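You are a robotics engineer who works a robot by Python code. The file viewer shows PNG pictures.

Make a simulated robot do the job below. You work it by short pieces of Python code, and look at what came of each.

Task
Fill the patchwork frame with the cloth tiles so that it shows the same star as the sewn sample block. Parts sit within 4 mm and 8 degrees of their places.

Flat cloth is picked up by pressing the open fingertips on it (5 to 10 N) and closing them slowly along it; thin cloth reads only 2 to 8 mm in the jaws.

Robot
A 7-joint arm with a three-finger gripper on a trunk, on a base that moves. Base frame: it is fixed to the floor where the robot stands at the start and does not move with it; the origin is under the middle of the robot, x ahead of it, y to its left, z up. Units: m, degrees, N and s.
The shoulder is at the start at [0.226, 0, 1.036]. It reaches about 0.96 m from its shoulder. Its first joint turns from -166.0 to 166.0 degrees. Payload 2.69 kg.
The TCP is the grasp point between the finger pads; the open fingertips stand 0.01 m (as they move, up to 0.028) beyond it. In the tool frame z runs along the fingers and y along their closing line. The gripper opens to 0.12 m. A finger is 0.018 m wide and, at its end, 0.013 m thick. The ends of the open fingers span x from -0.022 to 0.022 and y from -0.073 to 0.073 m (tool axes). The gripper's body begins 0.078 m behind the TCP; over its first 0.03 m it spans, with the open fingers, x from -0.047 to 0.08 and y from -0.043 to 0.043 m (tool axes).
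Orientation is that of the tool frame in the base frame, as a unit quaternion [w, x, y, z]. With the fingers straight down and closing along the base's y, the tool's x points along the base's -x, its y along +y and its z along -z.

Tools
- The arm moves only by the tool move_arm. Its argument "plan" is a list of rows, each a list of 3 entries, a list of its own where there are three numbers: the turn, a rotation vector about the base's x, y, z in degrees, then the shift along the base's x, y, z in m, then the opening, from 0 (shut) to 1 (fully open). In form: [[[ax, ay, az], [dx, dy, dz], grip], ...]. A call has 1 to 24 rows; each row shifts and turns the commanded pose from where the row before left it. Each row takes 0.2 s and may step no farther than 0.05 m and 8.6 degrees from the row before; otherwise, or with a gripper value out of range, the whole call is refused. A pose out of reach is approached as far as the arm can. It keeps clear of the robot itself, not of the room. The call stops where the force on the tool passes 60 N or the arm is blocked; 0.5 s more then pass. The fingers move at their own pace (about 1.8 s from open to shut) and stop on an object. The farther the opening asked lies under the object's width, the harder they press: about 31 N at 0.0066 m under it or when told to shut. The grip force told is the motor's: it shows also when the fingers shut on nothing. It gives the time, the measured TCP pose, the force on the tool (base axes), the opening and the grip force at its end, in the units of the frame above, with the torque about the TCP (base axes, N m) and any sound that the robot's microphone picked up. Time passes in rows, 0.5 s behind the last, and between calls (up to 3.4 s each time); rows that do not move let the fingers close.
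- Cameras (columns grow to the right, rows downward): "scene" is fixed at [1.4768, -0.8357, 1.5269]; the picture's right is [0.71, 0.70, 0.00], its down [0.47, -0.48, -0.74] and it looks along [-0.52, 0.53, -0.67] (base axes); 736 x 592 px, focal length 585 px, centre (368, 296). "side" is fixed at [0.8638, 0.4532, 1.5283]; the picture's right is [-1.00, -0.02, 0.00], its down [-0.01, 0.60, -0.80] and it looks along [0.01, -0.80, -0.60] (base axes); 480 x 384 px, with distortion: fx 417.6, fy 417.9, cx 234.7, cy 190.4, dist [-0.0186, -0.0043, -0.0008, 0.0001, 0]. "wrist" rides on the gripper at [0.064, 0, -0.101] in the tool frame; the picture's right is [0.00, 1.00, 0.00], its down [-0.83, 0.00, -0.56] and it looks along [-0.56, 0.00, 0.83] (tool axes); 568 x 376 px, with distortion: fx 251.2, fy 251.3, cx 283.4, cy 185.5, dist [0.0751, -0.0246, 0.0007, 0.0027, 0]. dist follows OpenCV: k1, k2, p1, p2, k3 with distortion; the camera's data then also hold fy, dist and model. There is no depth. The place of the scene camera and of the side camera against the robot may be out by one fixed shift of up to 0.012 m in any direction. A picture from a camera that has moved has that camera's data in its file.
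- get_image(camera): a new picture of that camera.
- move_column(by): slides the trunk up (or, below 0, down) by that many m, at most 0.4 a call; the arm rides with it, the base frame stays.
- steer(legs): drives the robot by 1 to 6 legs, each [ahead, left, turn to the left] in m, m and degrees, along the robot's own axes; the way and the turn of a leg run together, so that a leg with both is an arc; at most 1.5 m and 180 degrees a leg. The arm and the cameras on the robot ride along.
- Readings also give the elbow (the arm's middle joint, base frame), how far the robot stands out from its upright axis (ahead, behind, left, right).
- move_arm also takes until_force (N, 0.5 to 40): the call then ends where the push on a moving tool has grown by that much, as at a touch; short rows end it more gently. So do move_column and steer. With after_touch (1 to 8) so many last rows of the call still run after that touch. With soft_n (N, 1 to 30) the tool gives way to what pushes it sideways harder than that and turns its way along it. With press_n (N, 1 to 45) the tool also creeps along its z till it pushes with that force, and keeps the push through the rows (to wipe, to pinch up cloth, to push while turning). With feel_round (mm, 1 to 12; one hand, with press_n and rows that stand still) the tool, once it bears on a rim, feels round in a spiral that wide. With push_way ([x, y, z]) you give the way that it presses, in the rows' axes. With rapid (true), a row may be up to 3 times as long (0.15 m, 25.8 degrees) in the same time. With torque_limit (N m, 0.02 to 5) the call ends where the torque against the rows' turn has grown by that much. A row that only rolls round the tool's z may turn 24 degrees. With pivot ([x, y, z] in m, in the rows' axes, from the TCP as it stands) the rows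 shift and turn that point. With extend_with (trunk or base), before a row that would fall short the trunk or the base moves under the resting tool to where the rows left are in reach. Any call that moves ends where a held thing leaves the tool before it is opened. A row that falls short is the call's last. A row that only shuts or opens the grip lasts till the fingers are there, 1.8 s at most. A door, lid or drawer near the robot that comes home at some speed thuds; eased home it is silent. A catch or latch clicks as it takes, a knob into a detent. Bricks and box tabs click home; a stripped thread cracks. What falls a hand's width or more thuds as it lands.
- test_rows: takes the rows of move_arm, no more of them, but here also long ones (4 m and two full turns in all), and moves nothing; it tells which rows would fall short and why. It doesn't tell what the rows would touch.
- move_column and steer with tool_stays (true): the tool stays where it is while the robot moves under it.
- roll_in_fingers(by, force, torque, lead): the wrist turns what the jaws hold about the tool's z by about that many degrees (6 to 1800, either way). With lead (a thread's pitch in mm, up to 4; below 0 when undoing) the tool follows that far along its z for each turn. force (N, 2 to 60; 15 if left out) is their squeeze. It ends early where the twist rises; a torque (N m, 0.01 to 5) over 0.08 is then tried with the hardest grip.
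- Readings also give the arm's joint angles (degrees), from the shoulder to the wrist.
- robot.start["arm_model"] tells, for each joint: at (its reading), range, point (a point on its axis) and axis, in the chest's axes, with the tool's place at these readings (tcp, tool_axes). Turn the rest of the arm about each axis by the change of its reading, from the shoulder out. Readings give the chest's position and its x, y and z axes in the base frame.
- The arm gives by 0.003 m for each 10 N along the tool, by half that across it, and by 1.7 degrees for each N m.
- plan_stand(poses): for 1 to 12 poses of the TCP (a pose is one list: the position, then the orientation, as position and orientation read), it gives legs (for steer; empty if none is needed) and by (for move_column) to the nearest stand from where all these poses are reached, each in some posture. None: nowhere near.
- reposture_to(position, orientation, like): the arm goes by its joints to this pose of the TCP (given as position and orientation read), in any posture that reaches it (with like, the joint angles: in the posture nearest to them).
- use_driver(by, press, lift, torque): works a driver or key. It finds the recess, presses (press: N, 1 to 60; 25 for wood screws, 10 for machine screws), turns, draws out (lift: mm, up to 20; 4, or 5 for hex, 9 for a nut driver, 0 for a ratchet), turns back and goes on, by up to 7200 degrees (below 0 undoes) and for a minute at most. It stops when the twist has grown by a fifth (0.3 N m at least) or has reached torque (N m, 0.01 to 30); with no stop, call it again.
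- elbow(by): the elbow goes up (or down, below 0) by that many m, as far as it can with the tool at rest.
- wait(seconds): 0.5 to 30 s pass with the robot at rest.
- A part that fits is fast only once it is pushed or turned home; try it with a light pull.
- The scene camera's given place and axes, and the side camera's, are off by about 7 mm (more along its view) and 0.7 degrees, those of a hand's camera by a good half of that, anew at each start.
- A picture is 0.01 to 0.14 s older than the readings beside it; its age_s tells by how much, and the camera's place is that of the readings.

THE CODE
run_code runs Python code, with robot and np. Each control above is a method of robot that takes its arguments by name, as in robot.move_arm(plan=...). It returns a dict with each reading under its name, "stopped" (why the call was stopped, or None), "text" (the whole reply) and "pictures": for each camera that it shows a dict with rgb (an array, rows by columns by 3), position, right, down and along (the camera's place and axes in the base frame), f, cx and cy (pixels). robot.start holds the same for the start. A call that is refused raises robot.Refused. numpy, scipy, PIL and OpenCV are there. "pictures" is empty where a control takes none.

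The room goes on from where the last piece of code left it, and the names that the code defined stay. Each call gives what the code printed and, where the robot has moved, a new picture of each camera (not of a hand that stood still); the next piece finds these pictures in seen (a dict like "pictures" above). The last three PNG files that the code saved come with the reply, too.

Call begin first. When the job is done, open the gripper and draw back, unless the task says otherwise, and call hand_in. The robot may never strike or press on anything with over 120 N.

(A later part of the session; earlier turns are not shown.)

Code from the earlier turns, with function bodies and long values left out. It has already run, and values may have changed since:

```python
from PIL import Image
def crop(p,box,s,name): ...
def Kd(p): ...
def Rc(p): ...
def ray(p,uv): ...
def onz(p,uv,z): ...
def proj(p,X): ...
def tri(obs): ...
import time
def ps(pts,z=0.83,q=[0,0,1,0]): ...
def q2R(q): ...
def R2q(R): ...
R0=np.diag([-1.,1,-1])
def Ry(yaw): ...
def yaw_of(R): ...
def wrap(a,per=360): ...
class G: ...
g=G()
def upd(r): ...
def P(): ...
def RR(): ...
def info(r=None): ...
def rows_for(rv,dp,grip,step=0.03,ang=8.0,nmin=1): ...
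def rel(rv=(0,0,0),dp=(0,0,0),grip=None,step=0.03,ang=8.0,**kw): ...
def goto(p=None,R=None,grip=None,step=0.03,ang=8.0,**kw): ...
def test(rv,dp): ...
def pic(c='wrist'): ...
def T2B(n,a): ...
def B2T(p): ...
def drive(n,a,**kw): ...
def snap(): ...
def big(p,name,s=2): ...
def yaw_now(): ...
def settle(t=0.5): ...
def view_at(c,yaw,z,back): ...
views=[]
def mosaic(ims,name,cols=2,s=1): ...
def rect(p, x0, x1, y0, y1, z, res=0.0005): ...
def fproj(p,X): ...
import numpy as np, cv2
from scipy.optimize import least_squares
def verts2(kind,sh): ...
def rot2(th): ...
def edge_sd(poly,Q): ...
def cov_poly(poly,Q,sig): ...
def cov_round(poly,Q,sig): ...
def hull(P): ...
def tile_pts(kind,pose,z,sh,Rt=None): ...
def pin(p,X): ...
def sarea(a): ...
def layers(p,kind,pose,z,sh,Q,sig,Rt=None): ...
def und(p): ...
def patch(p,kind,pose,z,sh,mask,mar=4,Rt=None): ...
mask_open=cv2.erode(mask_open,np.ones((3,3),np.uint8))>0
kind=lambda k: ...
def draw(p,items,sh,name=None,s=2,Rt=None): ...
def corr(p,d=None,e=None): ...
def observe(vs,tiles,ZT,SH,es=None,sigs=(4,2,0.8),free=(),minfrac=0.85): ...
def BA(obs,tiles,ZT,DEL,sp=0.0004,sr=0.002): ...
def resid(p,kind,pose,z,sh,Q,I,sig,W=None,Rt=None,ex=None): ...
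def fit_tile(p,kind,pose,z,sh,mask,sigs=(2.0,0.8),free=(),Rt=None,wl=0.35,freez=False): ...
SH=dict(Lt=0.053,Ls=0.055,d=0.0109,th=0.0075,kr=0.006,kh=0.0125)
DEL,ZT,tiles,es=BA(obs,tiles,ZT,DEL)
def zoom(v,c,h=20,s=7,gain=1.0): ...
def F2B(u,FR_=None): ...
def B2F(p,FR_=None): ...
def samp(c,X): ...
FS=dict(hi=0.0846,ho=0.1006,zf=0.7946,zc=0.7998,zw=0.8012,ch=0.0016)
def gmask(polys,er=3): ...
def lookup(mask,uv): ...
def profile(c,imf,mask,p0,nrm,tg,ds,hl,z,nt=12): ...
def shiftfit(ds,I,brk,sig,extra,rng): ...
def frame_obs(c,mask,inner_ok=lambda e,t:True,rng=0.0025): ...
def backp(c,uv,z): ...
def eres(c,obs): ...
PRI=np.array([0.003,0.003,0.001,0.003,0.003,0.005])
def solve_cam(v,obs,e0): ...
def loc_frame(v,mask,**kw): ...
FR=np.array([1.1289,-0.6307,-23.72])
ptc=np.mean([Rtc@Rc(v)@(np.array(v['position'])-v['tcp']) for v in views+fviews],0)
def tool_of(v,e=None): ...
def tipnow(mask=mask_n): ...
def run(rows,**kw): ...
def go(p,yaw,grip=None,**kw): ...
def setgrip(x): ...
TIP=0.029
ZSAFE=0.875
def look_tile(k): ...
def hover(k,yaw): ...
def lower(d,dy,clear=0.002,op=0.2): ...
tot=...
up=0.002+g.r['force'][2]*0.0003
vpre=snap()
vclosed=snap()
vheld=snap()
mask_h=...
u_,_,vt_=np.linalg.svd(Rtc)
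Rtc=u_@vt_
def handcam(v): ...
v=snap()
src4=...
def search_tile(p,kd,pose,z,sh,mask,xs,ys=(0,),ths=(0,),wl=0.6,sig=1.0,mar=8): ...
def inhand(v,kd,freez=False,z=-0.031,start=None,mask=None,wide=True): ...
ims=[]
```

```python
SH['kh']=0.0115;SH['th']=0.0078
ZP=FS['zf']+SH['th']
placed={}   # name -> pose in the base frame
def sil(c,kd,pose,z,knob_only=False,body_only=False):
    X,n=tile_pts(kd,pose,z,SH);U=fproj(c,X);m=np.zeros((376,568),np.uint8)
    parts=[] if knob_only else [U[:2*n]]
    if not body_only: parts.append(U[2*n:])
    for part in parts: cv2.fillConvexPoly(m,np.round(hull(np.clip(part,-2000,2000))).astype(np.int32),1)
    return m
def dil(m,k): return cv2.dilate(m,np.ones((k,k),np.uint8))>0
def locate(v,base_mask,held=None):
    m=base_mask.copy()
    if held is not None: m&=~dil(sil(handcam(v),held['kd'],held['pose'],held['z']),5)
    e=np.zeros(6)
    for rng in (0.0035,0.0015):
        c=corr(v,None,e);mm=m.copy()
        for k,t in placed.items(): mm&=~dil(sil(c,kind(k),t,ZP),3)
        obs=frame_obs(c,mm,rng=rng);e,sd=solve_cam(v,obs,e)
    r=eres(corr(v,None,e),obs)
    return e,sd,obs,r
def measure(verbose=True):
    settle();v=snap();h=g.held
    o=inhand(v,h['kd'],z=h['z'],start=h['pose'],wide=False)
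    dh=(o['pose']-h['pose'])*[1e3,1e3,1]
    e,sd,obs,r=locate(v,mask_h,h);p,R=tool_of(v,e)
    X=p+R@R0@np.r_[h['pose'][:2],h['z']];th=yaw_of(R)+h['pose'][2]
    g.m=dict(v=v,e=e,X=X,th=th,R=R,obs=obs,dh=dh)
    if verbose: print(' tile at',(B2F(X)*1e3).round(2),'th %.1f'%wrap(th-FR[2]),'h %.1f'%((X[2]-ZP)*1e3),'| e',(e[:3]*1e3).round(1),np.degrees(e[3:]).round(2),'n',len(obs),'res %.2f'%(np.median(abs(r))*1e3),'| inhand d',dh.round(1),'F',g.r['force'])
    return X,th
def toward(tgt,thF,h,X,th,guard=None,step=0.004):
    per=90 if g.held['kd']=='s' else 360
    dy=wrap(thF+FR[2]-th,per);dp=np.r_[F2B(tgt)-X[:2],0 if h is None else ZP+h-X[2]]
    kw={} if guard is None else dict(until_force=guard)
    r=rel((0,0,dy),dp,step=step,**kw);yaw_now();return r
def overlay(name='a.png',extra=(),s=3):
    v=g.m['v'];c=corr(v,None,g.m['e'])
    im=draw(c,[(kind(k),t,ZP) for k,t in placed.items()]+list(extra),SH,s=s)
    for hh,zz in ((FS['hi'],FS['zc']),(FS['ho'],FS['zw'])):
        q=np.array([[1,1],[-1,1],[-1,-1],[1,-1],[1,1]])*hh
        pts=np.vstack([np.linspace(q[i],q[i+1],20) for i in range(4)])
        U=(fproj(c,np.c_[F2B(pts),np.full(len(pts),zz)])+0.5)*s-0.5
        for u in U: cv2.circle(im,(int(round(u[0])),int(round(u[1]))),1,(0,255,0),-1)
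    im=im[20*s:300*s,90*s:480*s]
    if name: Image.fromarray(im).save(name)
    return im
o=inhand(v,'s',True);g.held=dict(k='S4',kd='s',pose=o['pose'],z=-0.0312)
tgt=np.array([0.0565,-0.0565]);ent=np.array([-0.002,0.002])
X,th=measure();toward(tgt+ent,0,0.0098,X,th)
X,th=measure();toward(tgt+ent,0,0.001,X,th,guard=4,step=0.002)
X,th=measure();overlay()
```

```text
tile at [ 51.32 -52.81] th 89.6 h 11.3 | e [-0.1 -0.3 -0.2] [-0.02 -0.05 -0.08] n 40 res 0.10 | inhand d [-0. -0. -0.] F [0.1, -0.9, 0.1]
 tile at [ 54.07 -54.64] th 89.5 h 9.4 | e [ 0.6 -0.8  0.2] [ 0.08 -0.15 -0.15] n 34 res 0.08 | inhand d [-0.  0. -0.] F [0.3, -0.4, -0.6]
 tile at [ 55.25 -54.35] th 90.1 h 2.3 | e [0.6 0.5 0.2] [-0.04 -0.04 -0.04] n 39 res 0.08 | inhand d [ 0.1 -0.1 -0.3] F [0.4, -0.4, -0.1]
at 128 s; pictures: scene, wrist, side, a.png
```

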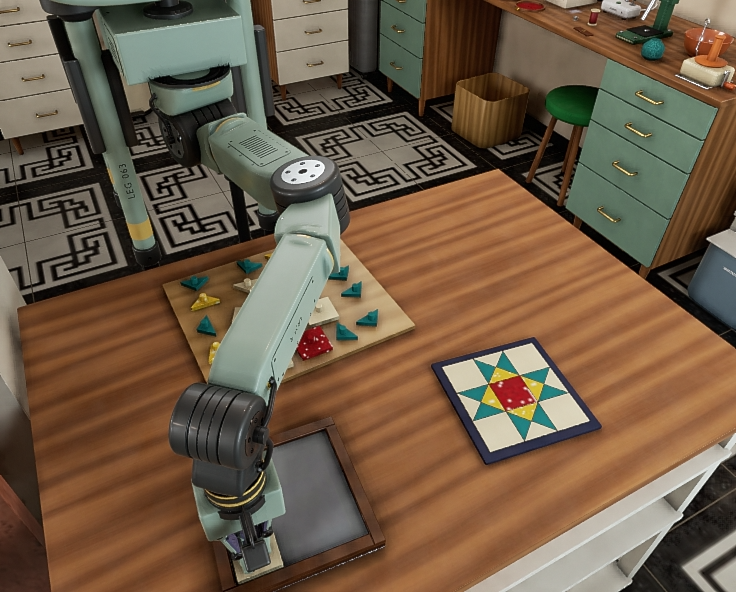

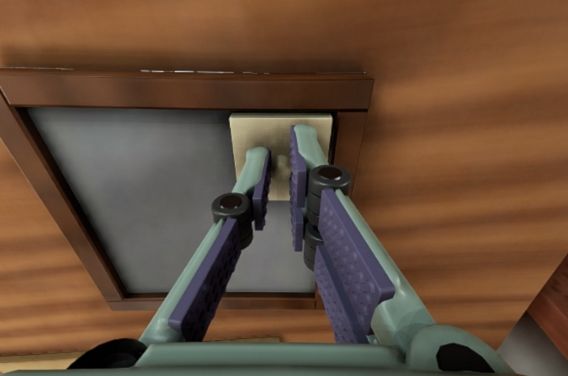

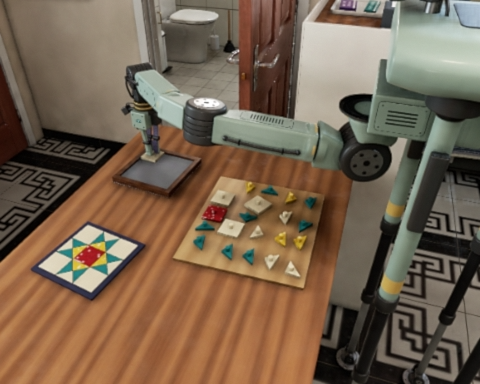

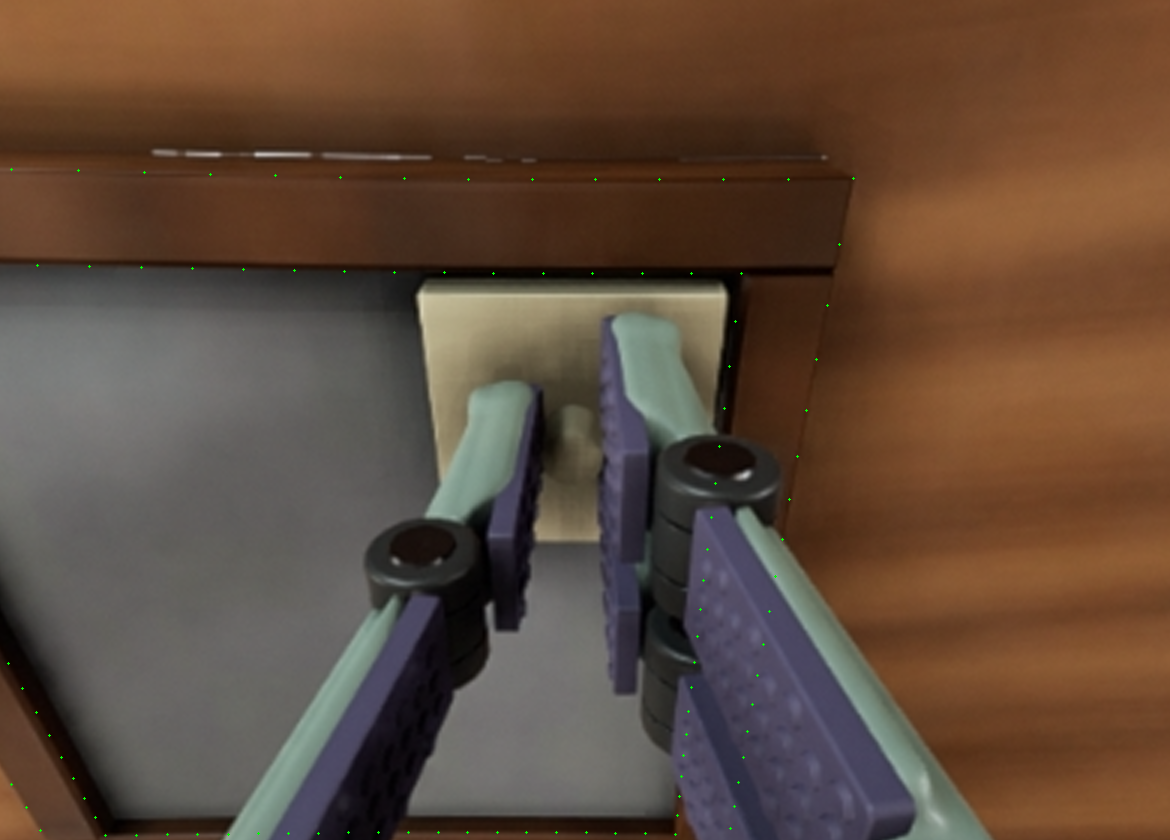

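```python
toward(tgt,0,0.001,X,th);X,th=measure()
def fmean(t=1.0):
    settle(t);return np.array(g.r['force'])
def seat(maxd=0.004,thr=1.6):
    tot=0
    while tot<maxd:
        rel(dp=(0,0,-0.0005));tot+=0.0005;F=fmean()
        print('  down %.1f'%(tot*1e3),F,end=';')
        if F[2]>thr:
            F2=fmean(0.6)
            if (F[2]+F2[2])/2>thr: break
    print();return tot
if np.linalg.norm(B2F(X)-tgt)>0.0004: toward(tgt,0,0.001,X,th);X,th=measure()
seat();X,th=measure();overlay()
```

```text
tile at [ 56.33 -56.31] th 90.1 h 1.5 | e [-0.7  0.4  0.9] [ 0.02 -0.03 -0.07] n 36 res 0.12 | inhand d [-0.6  0.1  0.2] F [0.5, -0.4, 1.9]
  down 0.5 [-0.1  1.1  4.3];
 tile at [ 56.21 -56.32] th 90.1 h 1.5 | e [-0.7  0.5  0.9] [-0.   -0.05 -0.1 ] n 40 res 0.10 | inhand d [-0.6  0.1  0.2] F [0.8, -0.6, 3.7]
at 131 s; pictures: scene, wrist, side, a.png
```

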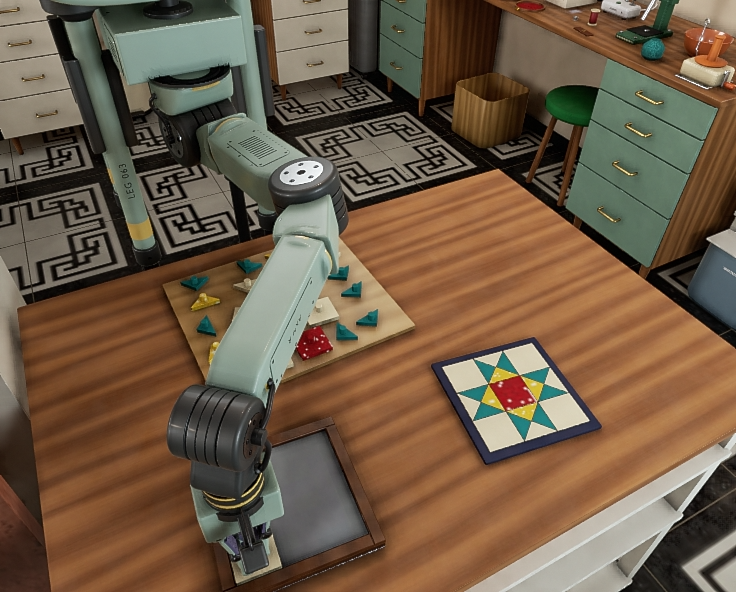

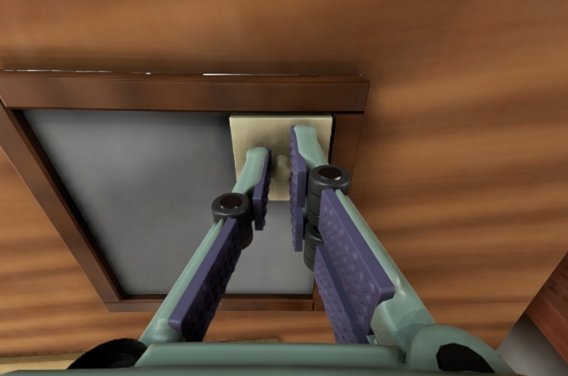

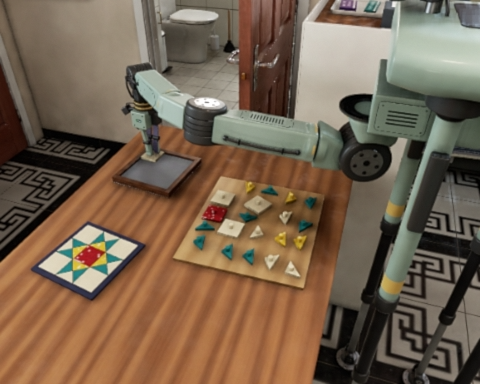

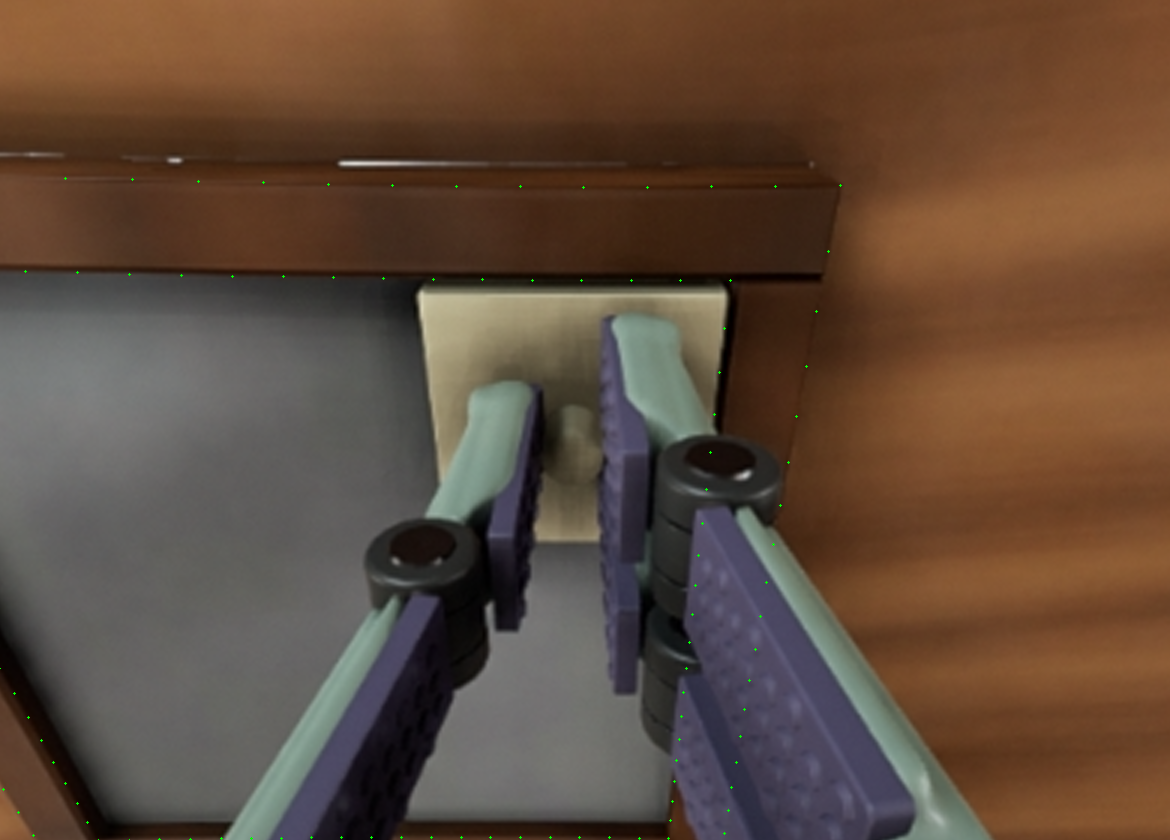

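```python
def release(op=0.15):
    setgrip(op);settle(0.5)
    rel(dp=(0,0,0.016),step=0.004);rel(dp=(0,0,0.008))
    h=g.held;placed[h['k']]=np.r_[g.m['X'][:2],g.m['th']];g.held=None
def check():
    setgrip(1.0);settle();v=snap()
    e,sd,obs,r=locate(v,mask_open);g.m=dict(v=v,e=e)
    print(' e',(e[:3]*1e3).round(1),np.degrees(e[3:]).round(2),'n',len(obs),'res %.2f'%(np.median(abs(r))*1e3))
    return v,corr(v,None,e)
rel(dp=(0,0,0.0006));release();ZP=0.8037
v,c=check();info()
for fr_ in ((),('Ls',)):
    o=fit_tile(c,'s',placed['S4'],ZP,SH,mask_open,sigs=(0.9,0.7),wl=0.6,freez=not fr_,free=fr_);print(B2F(o['pose'])*1e3,wrap(o['pose'][2]-FR[2]),o['z'],o['sh']['Ls'],o['rms'])
overlay()
```

```text
e [ 0.2  0.  -0.5] [-0.   -0.2  -0.03] n 51 res 0.18
p [1.1579, -0.704, 0.8581] yaw 156.6 z [ 0.002 -0.    -1.   ] F [-0.7, 0.2, 0.1] w 0.1199 0.0 J [-14.2, 99.1, 96.5, 57.7, 79.0, 89.2, -37.1] base [0.3808, -0.2836, -17.8] chz 1.0381
[ 56.26043769 -56.39564358] 90.0551558954619 0.8038650435934069 0.055 4.8539481142162115
[ 56.18826828 -56.39401316] 90.0546811846985 0.8037 0.05505256600250268 4.85239388324523
at 137 s; pictures: scene, wrist, side, a.png
```

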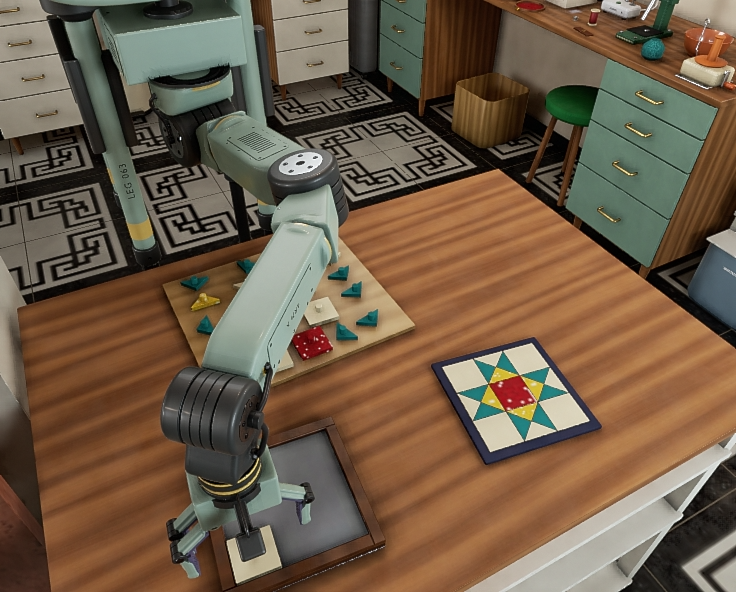

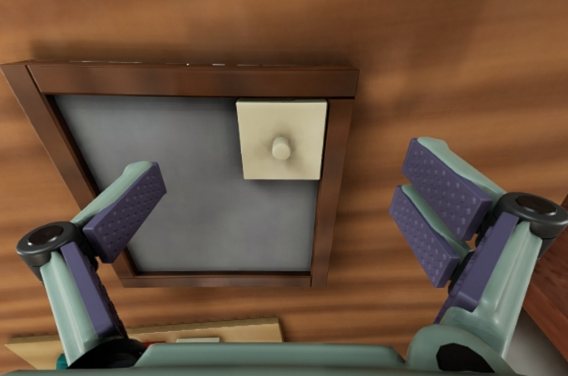

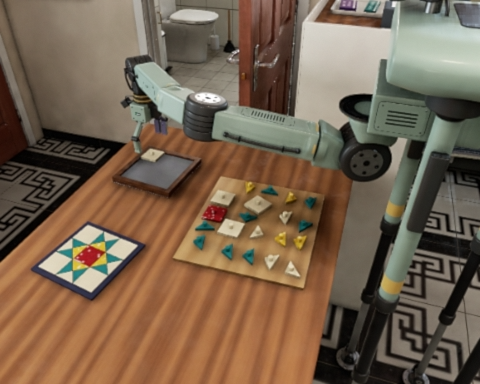

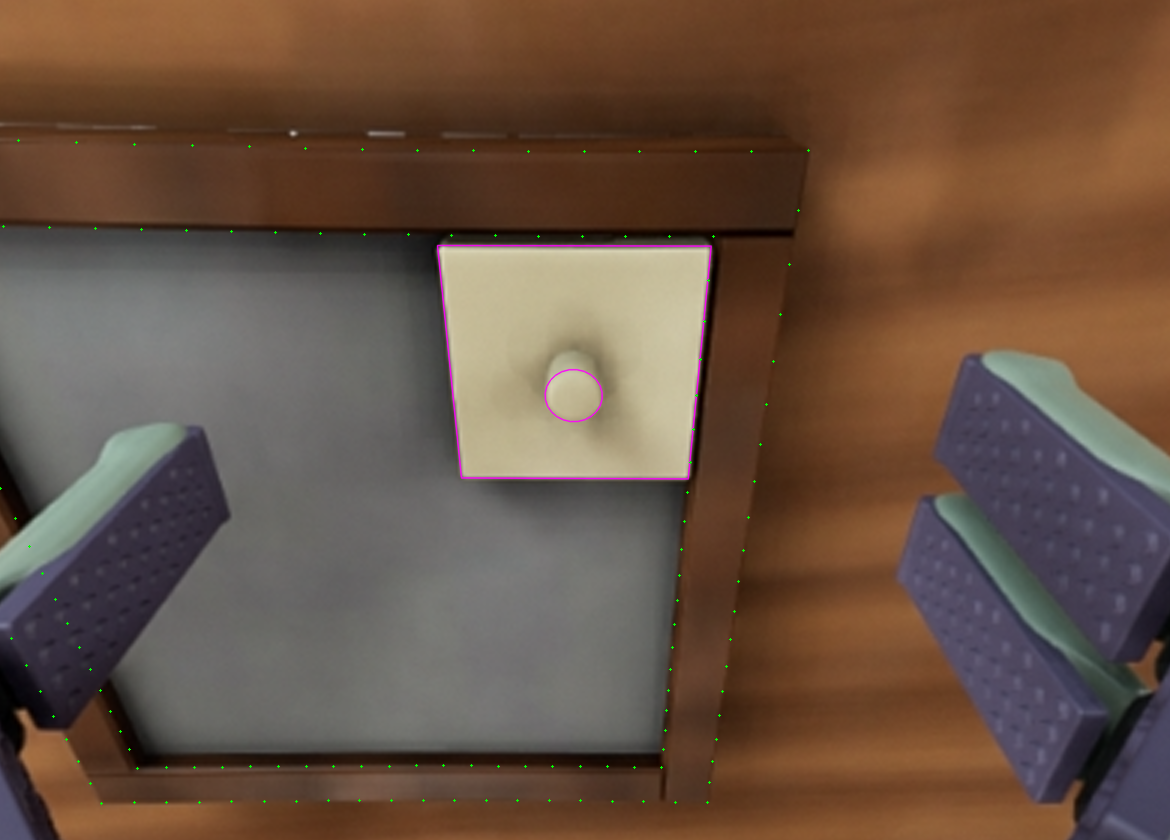

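```python
SH['th']=0.009;ZP=0.8038
mask_p=gmask([[(0,376),(0,362),(66,362),(80,345),(118,336),(135,338),(198,224),(193,203),(200,193),(219,190),(234,158),(236,148),(248,144),(261,147),(260,185),(250,230),(239,230),(236,243),(229,248),(195,341),(340,341),(329,272),(318,262),(318,250),(308,250),(299,188),(302,126),(312,122),(329,125),(332,140),(343,163),(362,165),(371,176),(368,195),(440,322),(460,326),(490,345),(498,362),(568,362),(568,376)]])
def pick(k,yaw):
    kd=kind(k);d,dy=hover(k,yaw)
    if np.linalg.norm(d)>0.006 or abs(dy)>8: raise RuntimeError('tile not where expected')
    rel((0,0,dy),np.r_[d,0]);setgrip(0.2);yaw_now()
    r=rel(dp=(0,0,ZT+TIP+0.002-g.est[2]),step=0.004,until_force=6)
    if r.get('stopped'): raise RuntimeError('touched on the way down')
    for it in range(4):
        settle();dz=ZT+TIP+0.002-g.est[2]
        v=snap();o=inhand(v,kd,mask=mask_p,z=-0.031+dz)
        print(' pre-grasp',(o['pose']*[1e3,1e3,1]).round(1),'dz %.1f'%(dz*1e3),'rms %.1f'%o['rms'],'F',g.r['force'])
        ex=o['pose'][:2]-[0,0.0004];ey=wrap(o['pose'][2]+90)
        if abs(ex[0])<0.0007 and abs(ex[1])<0.0009 and abs(ey)<2 and abs(dz)<0.0007: break
        if np.linalg.norm(ex)>0.006 or abs(ey)>8: raise RuntimeError('odd fit')
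        rel((0,0,ey if abs(ey)>1 else 0),np.r_[rot2(yaw_now())@ex,dz])
    g.pre=g.ih
    zh=ZT-g.est[2]
    setgrip(0.13);setgrip(0.05);settle()
    rel(dp=(0,0,0.012),step=0.004);rel(dp=(0,0,ZSAFE-g.est[2]));settle()
    v=snap();o=inhand(v,kd,z=zh,freez=(kd=='s'))
    print(' held',(o['pose']*[1e3,1e3,1]).round(2),'z %.1f (%.1f)'%(o['z']*1e3,zh*1e3),'rms %.1f'%o['rms'],'w',g.r['width'],g.r['finger_force'])
    if not 0.007<g.r['width']<0.0135: raise RuntimeError('no grip')
    g.held=dict(k=k,kd=kd,pose=o['pose'],z=o['z']);g.vheld=v;g.post=g.ih
pick('S3',159.1)
mosaic([g.pre,g.post],'a.png')
```

```text
S3 fit-map [ 0.2 -0.8 -0.1] rms 3.7 frac 1.02 move [-1.2  0.9] -0.6
 pre-grasp [ -0.2  -0.4 -90. ] dz -0.2 rms 6.0 F [-0.6, -0.3, 0.7]
 held [ -0.02   0.16 -89.03] z -32.1 (-31.2) rms 6.1 w 0.0103 18.5
at 149 s; pictures: scene, wrist, side, a.png
```

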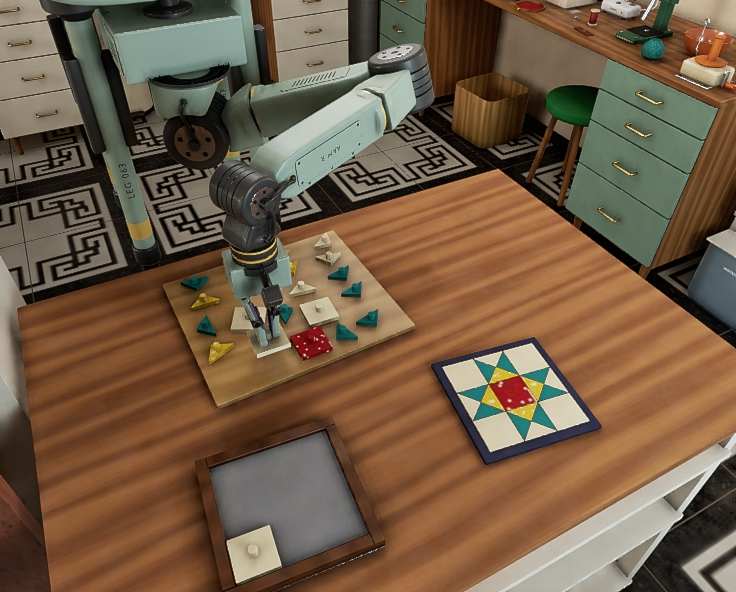

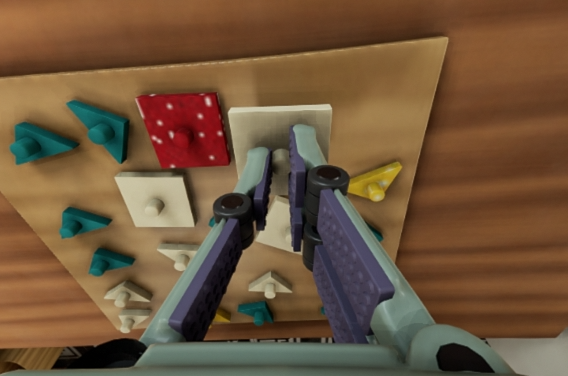

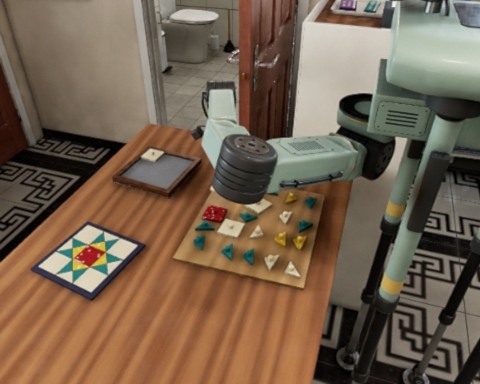

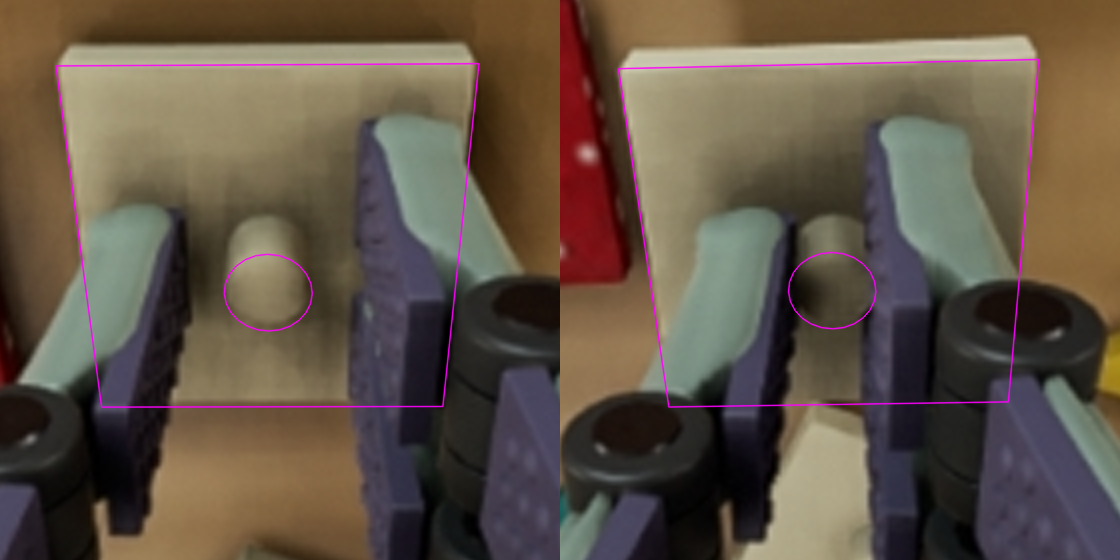

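```python
for x in (g.vheld,vheld,vpre):
    o=inhand(x,'s',mask=mask_p if x is vpre else mask_h)
    o=fit_tile(handcam(x),'s',o['pose'],-0.0312,SH,mask_p if x is vpre else mask_h,sigs=(0.7,),free=('th',),freez=True,wl=0.8);print(o['pose']*[1e3,1e3,1],o['z'],o['sh']['th'],o['rms'])
SH['th']=0.0083
o=inhand(g.vheld,'s',True);g.held.update(pose=o['pose'],z=o['z']);print(o['pose'],o['z'])
def approach(tgt,thF,ent,yaw):
    h=g.held
    yaw=yaw+wrap(thF+FR[2]-h['pose'][2]-yaw,90 if h['kd']=='s' else 360)
    xy=F2B(tgt+ent)-rot2(yaw)@h['pose'][:2]
    go(np.r_[xy,ZSAFE],yaw);go(np.r_[xy,ZP-h['z']+0.026],yaw)
    X,th=measure();toward(tgt+ent,thF,0.0115,X,th)
    for it in range(4):
        X,th=measure()
        if np.abs(B2F(X)-tgt-ent).max()<0.0005 and abs(wrap(th-FR[2]-thF,90))<0.7: break
        toward(tgt+ent,thF,0.0115,X,th)
    return X,th
def insert(tgt,thF,ent,X,th):
    r=toward(tgt+ent,thF,0.0015,X,th,guard=4,step=0.002)
    X,th=measure()
    if X[2]-ZP>0.004: raise RuntimeError('sits high')
    for it in range(4):
        toward(tgt,thF,0.0012,X,th,step=0.001);X,th=measure()
        if np.abs(B2F(X)-tgt).max()<0.00035 and abs(wrap(th-FR[2]-thF,90))<0.6: break
        if np.linalg.norm(g.r['force'][:2])>3: print('side force');break
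    seat();X,th=measure()
    return X,th
tgt=np.array([0.0565,0.0565]);ent=-0.002*np.sign(tgt)
X,th=approach(tgt,0,ent,156);X,th=insert(tgt,0,ent,X,th);overlay()
```

```text
[  0.06716962   0.21738656 -88.87737302] -0.031972232584938004 0.009820234003294785 6.944008692830393
[  3.63595804  -0.11110174 -90.51263161] -0.03136596920184354 0.009387375219806331 7.2922601552220945
[  4.0874924    1.1129311  -90.06130812] -0.03205236520179193 0.009722291824703778 7.3753861898208415
[ -0.00022244   0.00017505 -89.0190505 ] -0.03201634392447515
 tile at [56.82 54.39] th 90.2 h 25.2 | e [ 0.1 -0.9 -0.3] [-0.12  0.   -0.  ] n 35 res 0.17 | inhand d [-0.1  0.2  0.4] F [0.3, 0.3, -0.5]
 tile at [55.28 55.37] th 89.7 h 11.0 | e [-0.7 -0.4 -0.9] [-0.09 -0.02 -0.06] n 32 res 0.22 | inhand d [-0.1  0.2  0.5] F [0.2, -0.3, -1.0]
 tile at [54.45 53.63] th 90.2 h 10.7 | e [ 1.  -0.3 -0.7] [-0.08  0.08 -0.19] n 30 res 0.22 | inhand d [-0.1  0.2  0.4] F [0.4, 0.3, -0.4]
 tile at [53.98 54.87] th 90.2 h 11.9 | e [1.2 0.2 0.7] [-0.03  0.04 -0.13] n 31 res 0.19 | inhand d [-0.1  0.2  0.5] F [-0.7, 0.2, -0.8]
 tile at [53.95 54.96] th 89.7 h 11.6 | e [0.6 0.3 0.6] [-0.07  0.11 -0.07] n 32 res 0.13 | inhand d [-0.1  0.2  0.5] F [0.9, 1.1, 0.4]
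 tile at [55.87 54.16] th 90.3 h 1.8 | e [ 1.3 -0.7 -1.6] [-0.14  0.19 -0.13] n 33 res 0.26 | inhand d [0.  0.1 0.4] F [0.3, 0.1, 0.4]
 tile at [56.75 56.28] th 90.2 h 1.5 | e [-0.5  0.5 -0.5] [-0.13  0.04 -0.05] n 30 res 0.21 | inhand d [ 0.6  0.2 -0.2] F [-0.6, 0.4, 0.2]
  down 0.5 [-0.8 -0.3 -0.1];  down 1.0 [ 0.3 -0.1 -0.3];  down 1.5 [-1.   0.5 -0.3];  down 2.0 [ 0.   0.2 -1. ];  down 2.5 [-0.2  1.3  0.1];  down 3.0 [0.4 0.5 2.3];
 tile at [56.74 56.41] th 90.2 h -0.8 | e [-0.2 -0.7  0.7] [-0.11  0.07 -0.09] n 30 res 0.25 | inhand d [-0.6  0.3  0.1] F [0.6, 0.0, 2.8]
at 170 s; pictures: scene, wrist, side, a.png
```

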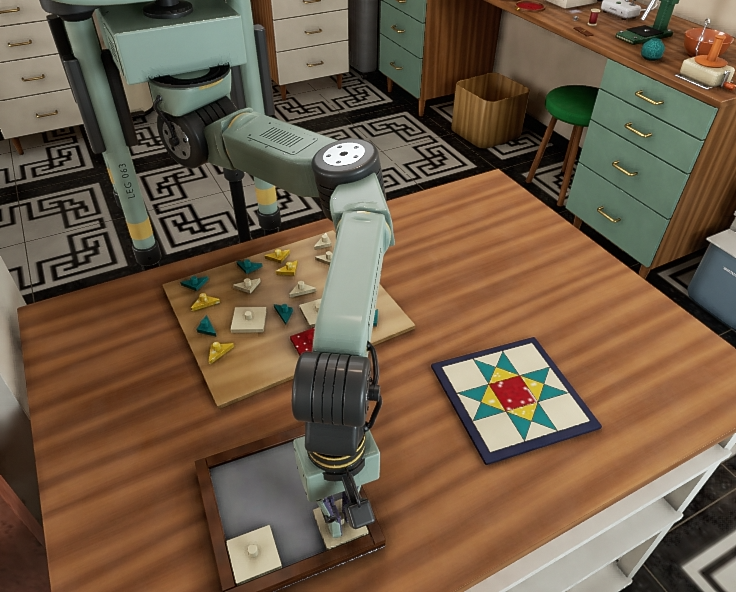

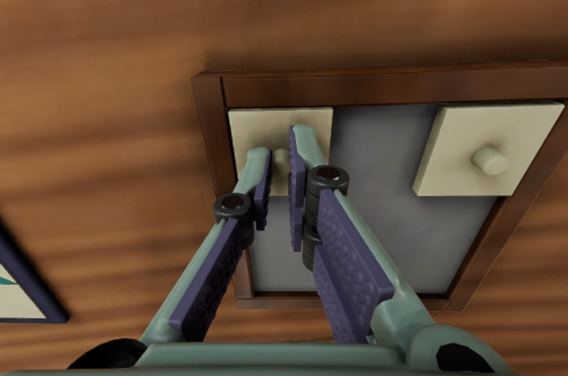

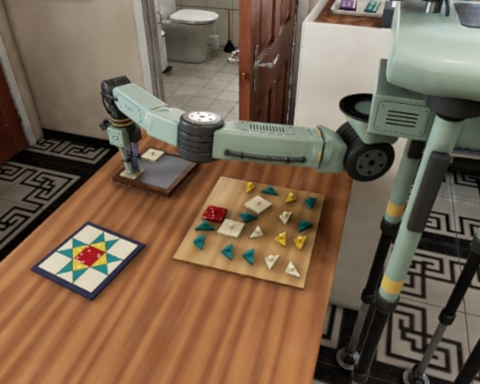

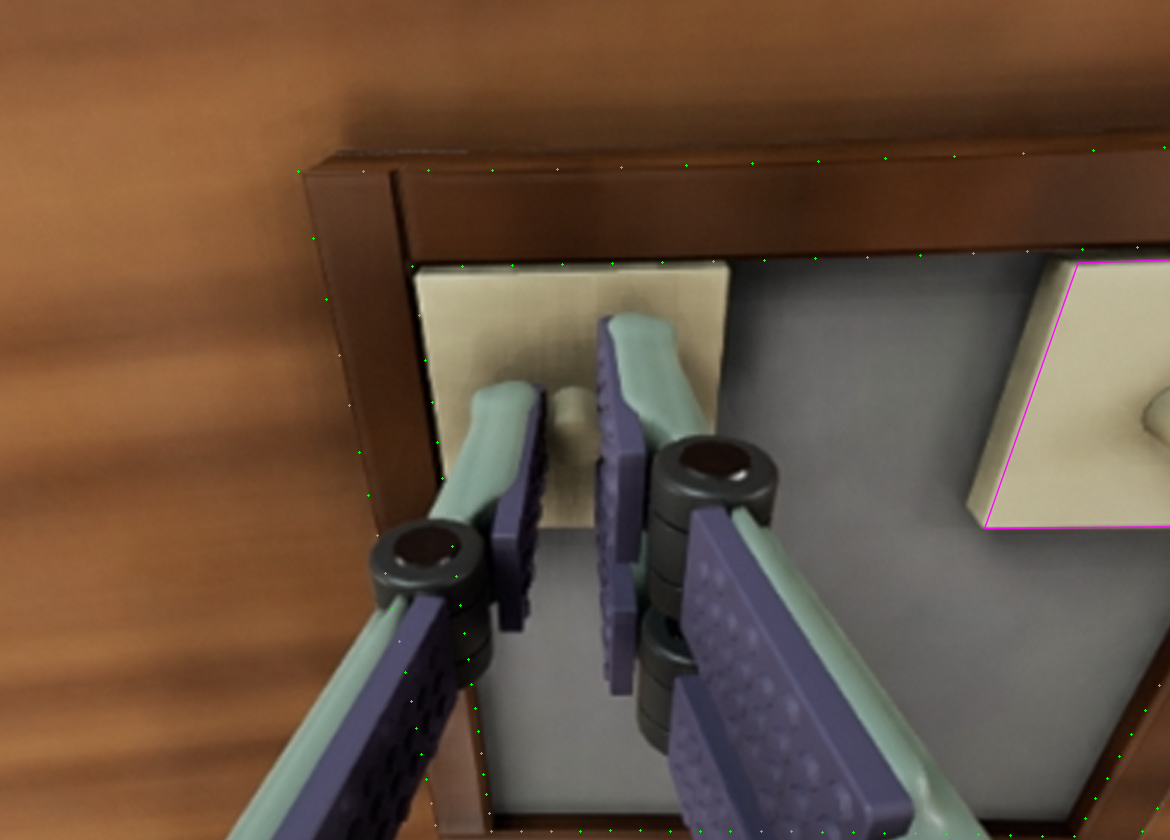

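```python
SH['th']=0.009
def showres(v,e,obs):
    r=eres(corr(v,None,e),obs)*1e3
    for t in sorted({o['t'] for o in obs}):
        for ed in sorted({o['e'] for o in obs if o['t']==t},key=str):
            print('  ',t,ed,[round(float(x),1) for x,o in zip(r,obs) if o['t']==t and o['e']==ed])
showres(g.m['v'],g.m['e'],g.m['obs']);vS3=g.m['v'];hS3=dict(g.held)
rel(dp=(0,0,0.0004));release()
v,c=check()
e,sd,obs,r=locate(v,mask_open);showres(v,e,obs);print(sd)
for k in placed:
    o=fit_tile(c,'s',placed[k],ZP,SH,mask_open,sigs=(0.9,0.7),wl=0.6);print(k,B2F(o['pose'])*1e3,wrap(o['pose'][2]-FR[2]),o['rms'],o['frac'])
overlay()
```

```text
i 0 [-0.1, -0.1, -0.1]
   i 1 [0.1, 0.0, 0.2]
   i 2 [-0.6, -0.5, -0.3, 0.6]
   i 3 [0.4, 0.5, 0.5, 0.5, 0.4, 0.3]
   o 1 [-0.0, -0.0, 0.0, 0.0]
   o 2 [0.3, 0.4, -0.4]
   o 3 [-0.2, -0.1, -0.3, -0.1, -0.1, -0.1, -0.4]
 e [ 0.2 -0.5 -0.3] [-0.05 -0.01 -0.21] n 35 res 0.13
   i 0 [0.1, 0.1]
   i 1 [0.1, 0.0, 0.0, 0.1, 0.3, 0.2]
   i 2 [-0.4, -0.2, -0.1, 0.1, 0.3, 0.4, 0.3, 0.4, 0.5]
   o 1 [0.1, -0.8, -0.7, -0.9]
   o 2 [0.2, 0.1, 0.0, -0.0, 0.1, 0.1, -0.1, -0.1, -0.5, -1.2, -0.6]
   o 3 [-0.0, 0.1, -0.1]
[0.0002985  0.00042156 0.00026546 0.00215352 0.00192269 0.00298919]
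S4 [ 56.14490572 -55.97601696] 89.9218963002636 4.954770231341318 0.779392295999019
S3 [57.38743152 55.91084823] 90.24900539023514 4.910194367144119 1.0159919604020176
at 176 s; pictures: scene, wrist, side, a.png
```

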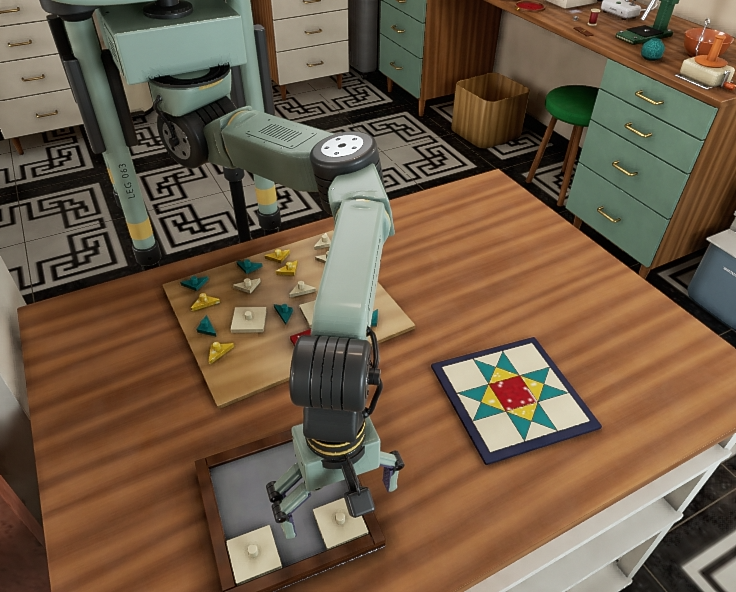

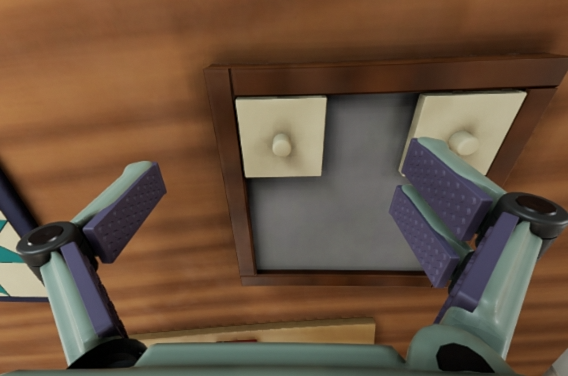

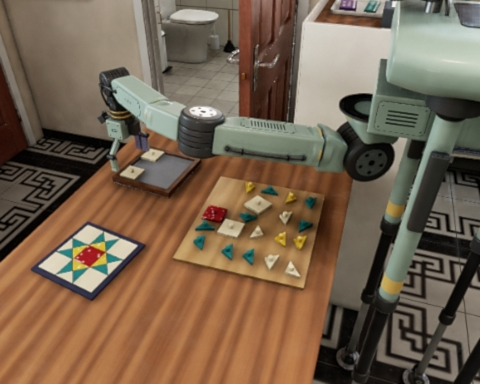

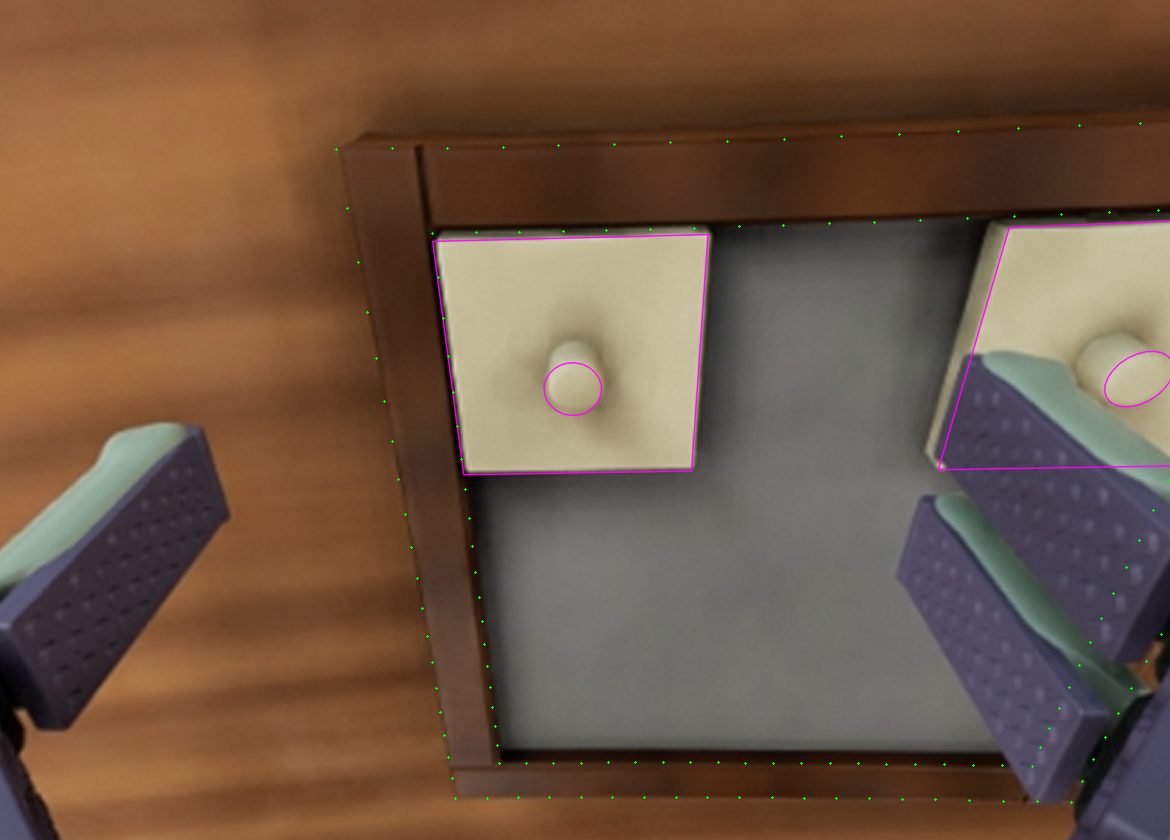

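```python
src5=r'''
from scipy.signal import find_peaks
from scipy.ndimage import gaussian_filter1d
def tile_obs(c,mask,poses,rng=0.002):
    imf=c['rgb'].astype(np.float32);obs=[]
    ds=np.arange(-rng-0.0012,rng+0.0012,0.0001)
    for k,t in poses.items():
        V=verts2(kind(k),SH);Rm=rot2(t[2]);n=len(V)
        for i in range(n):
            a,b=V[i],V[(i+1)%n];L=np.linalg.norm(b-a);tl=(b-a)/L;nl=np.array([tl[1],-tl[0]])
            if nl@a<0: nl=-nl
            m0=0.005 if n==4 else (0.009 if i!=0 else 0.005);m1=0.005 if n==4 else (0.009 if i!=2 else 0.005)
            ns=max(2,int(round((L-m0-m1)/0.009)));w=(L-m0-m1)/ns
            nrm=Rm@nl;tg=Rm@tl
            for j in range(ns):
                pl=a+tl*(m0+w*(j+0.5));p0=t[:2]+Rm@pl
                pr=profile(c,imf,mask,p0,nrm,tg,ds,w/2,ZP,nt=10)
                if pr is None: continue
                I,pc,pm=pr
                if pm<0.7: continue
                I=np.median(I,0) if k[0] in 'RY' else I.mean(0)
                D=np.gradient(gaussian_filter1d(I,max(1.0,3.5/pm),axis=0,mode='nearest'),axis=0)*10/pm
                gl=np.linalg.norm(D,axis=1)
                pk,_=find_peaks(gl,height=max(6,0.22*gl.max()),prominence=2.5)
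                pk=[q for q in pk if abs(ds[q])<=rng]
                if not pk: continue
                q=pk[0];s=ds[q]+0.0001*0.5*(gl[q-1]-gl[q+1])/min(gl[q-1]-2*gl[q]+gl[q+1],-1e-9)
                obs.append(dict(t='t',e=k+str(i),k=k,pl=(pc-t[:2])@Rm,nl=nl,X=np.r_[pc,ZP],n=nrm,uv=pin(c,np.r_[pc+s*nrm,ZP][None])[0],sd=0.4/pm*1e-3,q=gl[q]))
    return obs
def retarget(obs,poses):
    for o in obs:
        if o['t']=='t':
            t=poses[o['k']];Rm=rot2(t[2]);o['X']=np.r_[t[:2]+Rm@o['pl'],ZP];o['n']=Rm@o['nl']
def gather(v,e,m,rng,poses=None):
    poses=placed if poses is None else poses
    c=corr(v,None,e);mk=m.copy();mm=m.copy()
    for k,t in poses.items():
        mk&=~dil(sil(c,kind(k),t,ZP,knob_only=True),3);mm&=~dil(sil(c,kind(k),t,ZP),3)
    return frame_obs(c,mm,rng=rng)+tile_obs(c,mk,poses,rng=min(rng,0.0025))
def locate(v,base_mask,held=None):
    m=base_mask.copy()
    if held is not None: m&=~dil(sil(handcam(v),held['kd'],held['pose'],held['z']),5)
    e=np.zeros(6)
    for rng in (0.0035,0.002,0.0013):
        obs=gather(v,e,m,rng);e,sd=solve_cam(v,obs,e)
    return e,sd,obs,eres(corr(v,None,e),obs)
def joint(vs,poses,sp=0.0005,sa=0.8):
    # vs: list of (view, e, obs); refines the cameras and the tiles
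    ks=list(poses);nv=len(vs);pre=[]
    for v,e,obs in vs:
        pre.append(dict(uv=np.array([o['uv'] for o in obs]),X=np.array([o['X'] for o in obs]),n=np.array([o['n'] for o in obs]),sd=np.array([o['sd'] for o in obs]),
          ti=np.array([ks.index(o['k']) if o['t']=='t' else -1 for o in obs]),pl=np.array([o.get('pl',(0,0)) for o in obs],float),nl=np.array([o.get('nl',(0,0)) for o in obs],float)))
    T0=np.array([poses[k] for k in ks]);SP=np.array([sp[k] if isinstance(sp,dict) else sp for k in ks])
    S=np.c_[SP,SP,SP/0.0005*sa]
    def f(x):
        T=T0+x[6*nv:].reshape(-1,3)*S;out=[]
        for j,(v,e,obs) in enumerate(vs):
            d=pre[j];c=corr(v,None,x[6*j:6*j+6]*PRI);X=d['X'].copy();n=d['n'].copy();m=d['ti']>=0
            t=T[d['ti'][m]];co,si=np.cos(np.radians(t[:,2])),np.sin(np.radians(t[:,2]))
            rot=lambda a:np.c_[co*a[:,0]-si*a[:,1],si*a[:,0]+co*a[:,1]]
            X[m,:2]=t[:,:2]+rot(d['pl'][m]);n[m]=rot(d['nl'][m])
            W=backp(c,d['uv'],X[:,2]);out.append(np.sum((W-X)[:,:2]*n,1)/d['sd'])
        return np.r_[np.concatenate(out),x]
    x0=np.r_[np.concatenate([e/PRI for v,e,o in vs]),np.zeros(3*len(ks))]
    o=least_squares(f,x0,loss='soft_l1',f_scale=1.0,max_nfev=25)
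    T=T0+o.x[6*nv:].reshape(-1,3)*S
    return {k:T[i] for i,k in enumerate(ks)},[o.x[6*j:6*j+6]*PRI for j in range(nv)]
'''
open('vis.py','a').write(src5);exec(src5)
def table(poses=None):
    poses=placed if poses is None else poses
    print(' '.join('%s(%.1f,%.1f,%.1f)'%(k,*(B2F(t)*1e3),wrap(t[2]-FR[2],90)) for k,t in poses.items()))
table()
t0=time.time();e,sd,obs,r=locate(v,mask_open);print(time.time()-t0);showres(v,e,obs)
e2,sd,obs2,r=locate(vS3,mask_h);showres(vS3,e2,obs2)
np_,es_=joint([(v,e,obs),(vS3,e2,obs2)],placed);table(np_)
Ls=[]
for i in (7,8,9,3,4,5):
    c=corr(views[i],DEL,es[i])
    for k,t in tiles.items():
        if kind(k)!='t' or k[0]=='Y' or patch(c,'t',t,ZT,SH,mask_open)[2]<0.95: continue
        u=fproj(c,np.r_[t[:2],ZT])[0]
        if not(90<u[0]<480 and 30<u[1]<160): continue
        o=fit_tile(c,'t',t,ZT,SH,mask_open,sigs=(0.8,),free=('Lt',),wl=0.6);Ls.append((k,round(o['sh']['Lt']*1e3,1)))
print(Ls)
```

```text
S4(56.2,-56.3,0.1) S3(56.7,56.4,0.2)
1.5648105144500732
   i 0 [0.1, 0.1, -0.1]
   i 1 [0.3, 0.4, 0.2, 0.1, 0.1, 0.2, -0.0]
   i 2 [-0.1, -0.0, 0.0, 0.2, 0.3, 0.3, 0.1, 0.1, 0.2]
   o 1 [-0.5, 0.6, -0.6, -0.7, -1.0]
   o 2 [0.4, 0.3, 0.2, 0.0, 0.0, -0.0, -0.3, -0.4, -0.8, -1.1]
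   o 3 [0.3, 0.4, 0.2]
   t S30 [-0.1, -0.1, -0.1, -0.4, -0.5]
   t S31 [0.2, 0.2, 0.1, 0.1, -0.0]
   t S32 [0.1, -0.1, 0.0, -0.1, -0.0]
   t S33 [0.1, 0.0, -0.0, -0.1, -0.1]
   t S41 [-0.1, -0.1, -0.1, -0.1, -0.1]
   t S42 [-0.2, -0.1, 0.1, -0.0, -0.2]
   t S43 [0.5, 0.4]
   i 0 [0.1, 0.0, -0.0]
   i 1 [-0.0, -0.1, 0.0]
   i 2 [-0.2, -0.2, -0.2, -0.2]
   i 3 [0.5, 0.7, 0.7, 0.8, 0.8, 0.7]
   o 1 [0.3, 0.3, 0.3, 0.3]
   o 2 [0.8, 0.7, -0.2]
   o 3 [-0.3, -0.1, -0.2, 0.1, 0.2, 0.2, 0.2]
   t S30 [-0.3]
   t S31 [0.5, 0.4]
   t S32 [-0.5, 0.5, -0.6, 0.3, 0.3]
   t S33 [-0.4, -0.4, -0.4]
   t S40 [-0.1, -0.1, -0.1, -0.1, -0.1]
   t S41 [-0.2, -0.1, -0.1, -0.1, -0.0]
   t S42 [-0.1, -0.1, -0.3, -0.2, -0.0]
   t S43 [0.1, 0.1, 0.1, 0.2, 0.2]
S4(56.0,-55.9,-0.1) S3(57.1,56.0,0.1)
[('T7', np.float64(53.3)), ('C4', np.float64(52.6)), ('T7', np.float64(52.6)), ('C3', np.float64(52.9)), ('C2', np.float64(52.0)), ('C3', np.float64(53.1)), ('T2', np.float64(51.7)), ('T6', np.float64(52.3)), ('T7', np.float64(52.7)), ('C3', np.float64(54.2)), ('T4', np.float64(52.2)), ('T5', np.float64(52.4)), ('T7', np.float64(53.0)), ('C3', np.float64(52.6)), ('C4', np.float64(53.2)), ('T8', np.float64(52.4)), ('C2', np.float64(52.9)), ('T3', np.float64(52.1)), ('T4', np.float64(52.2)), ('T7', np.float64(52.6)), ('C4', np.float64(52.9))]
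at 176 s; pictures: none, as the robot has not moved
```

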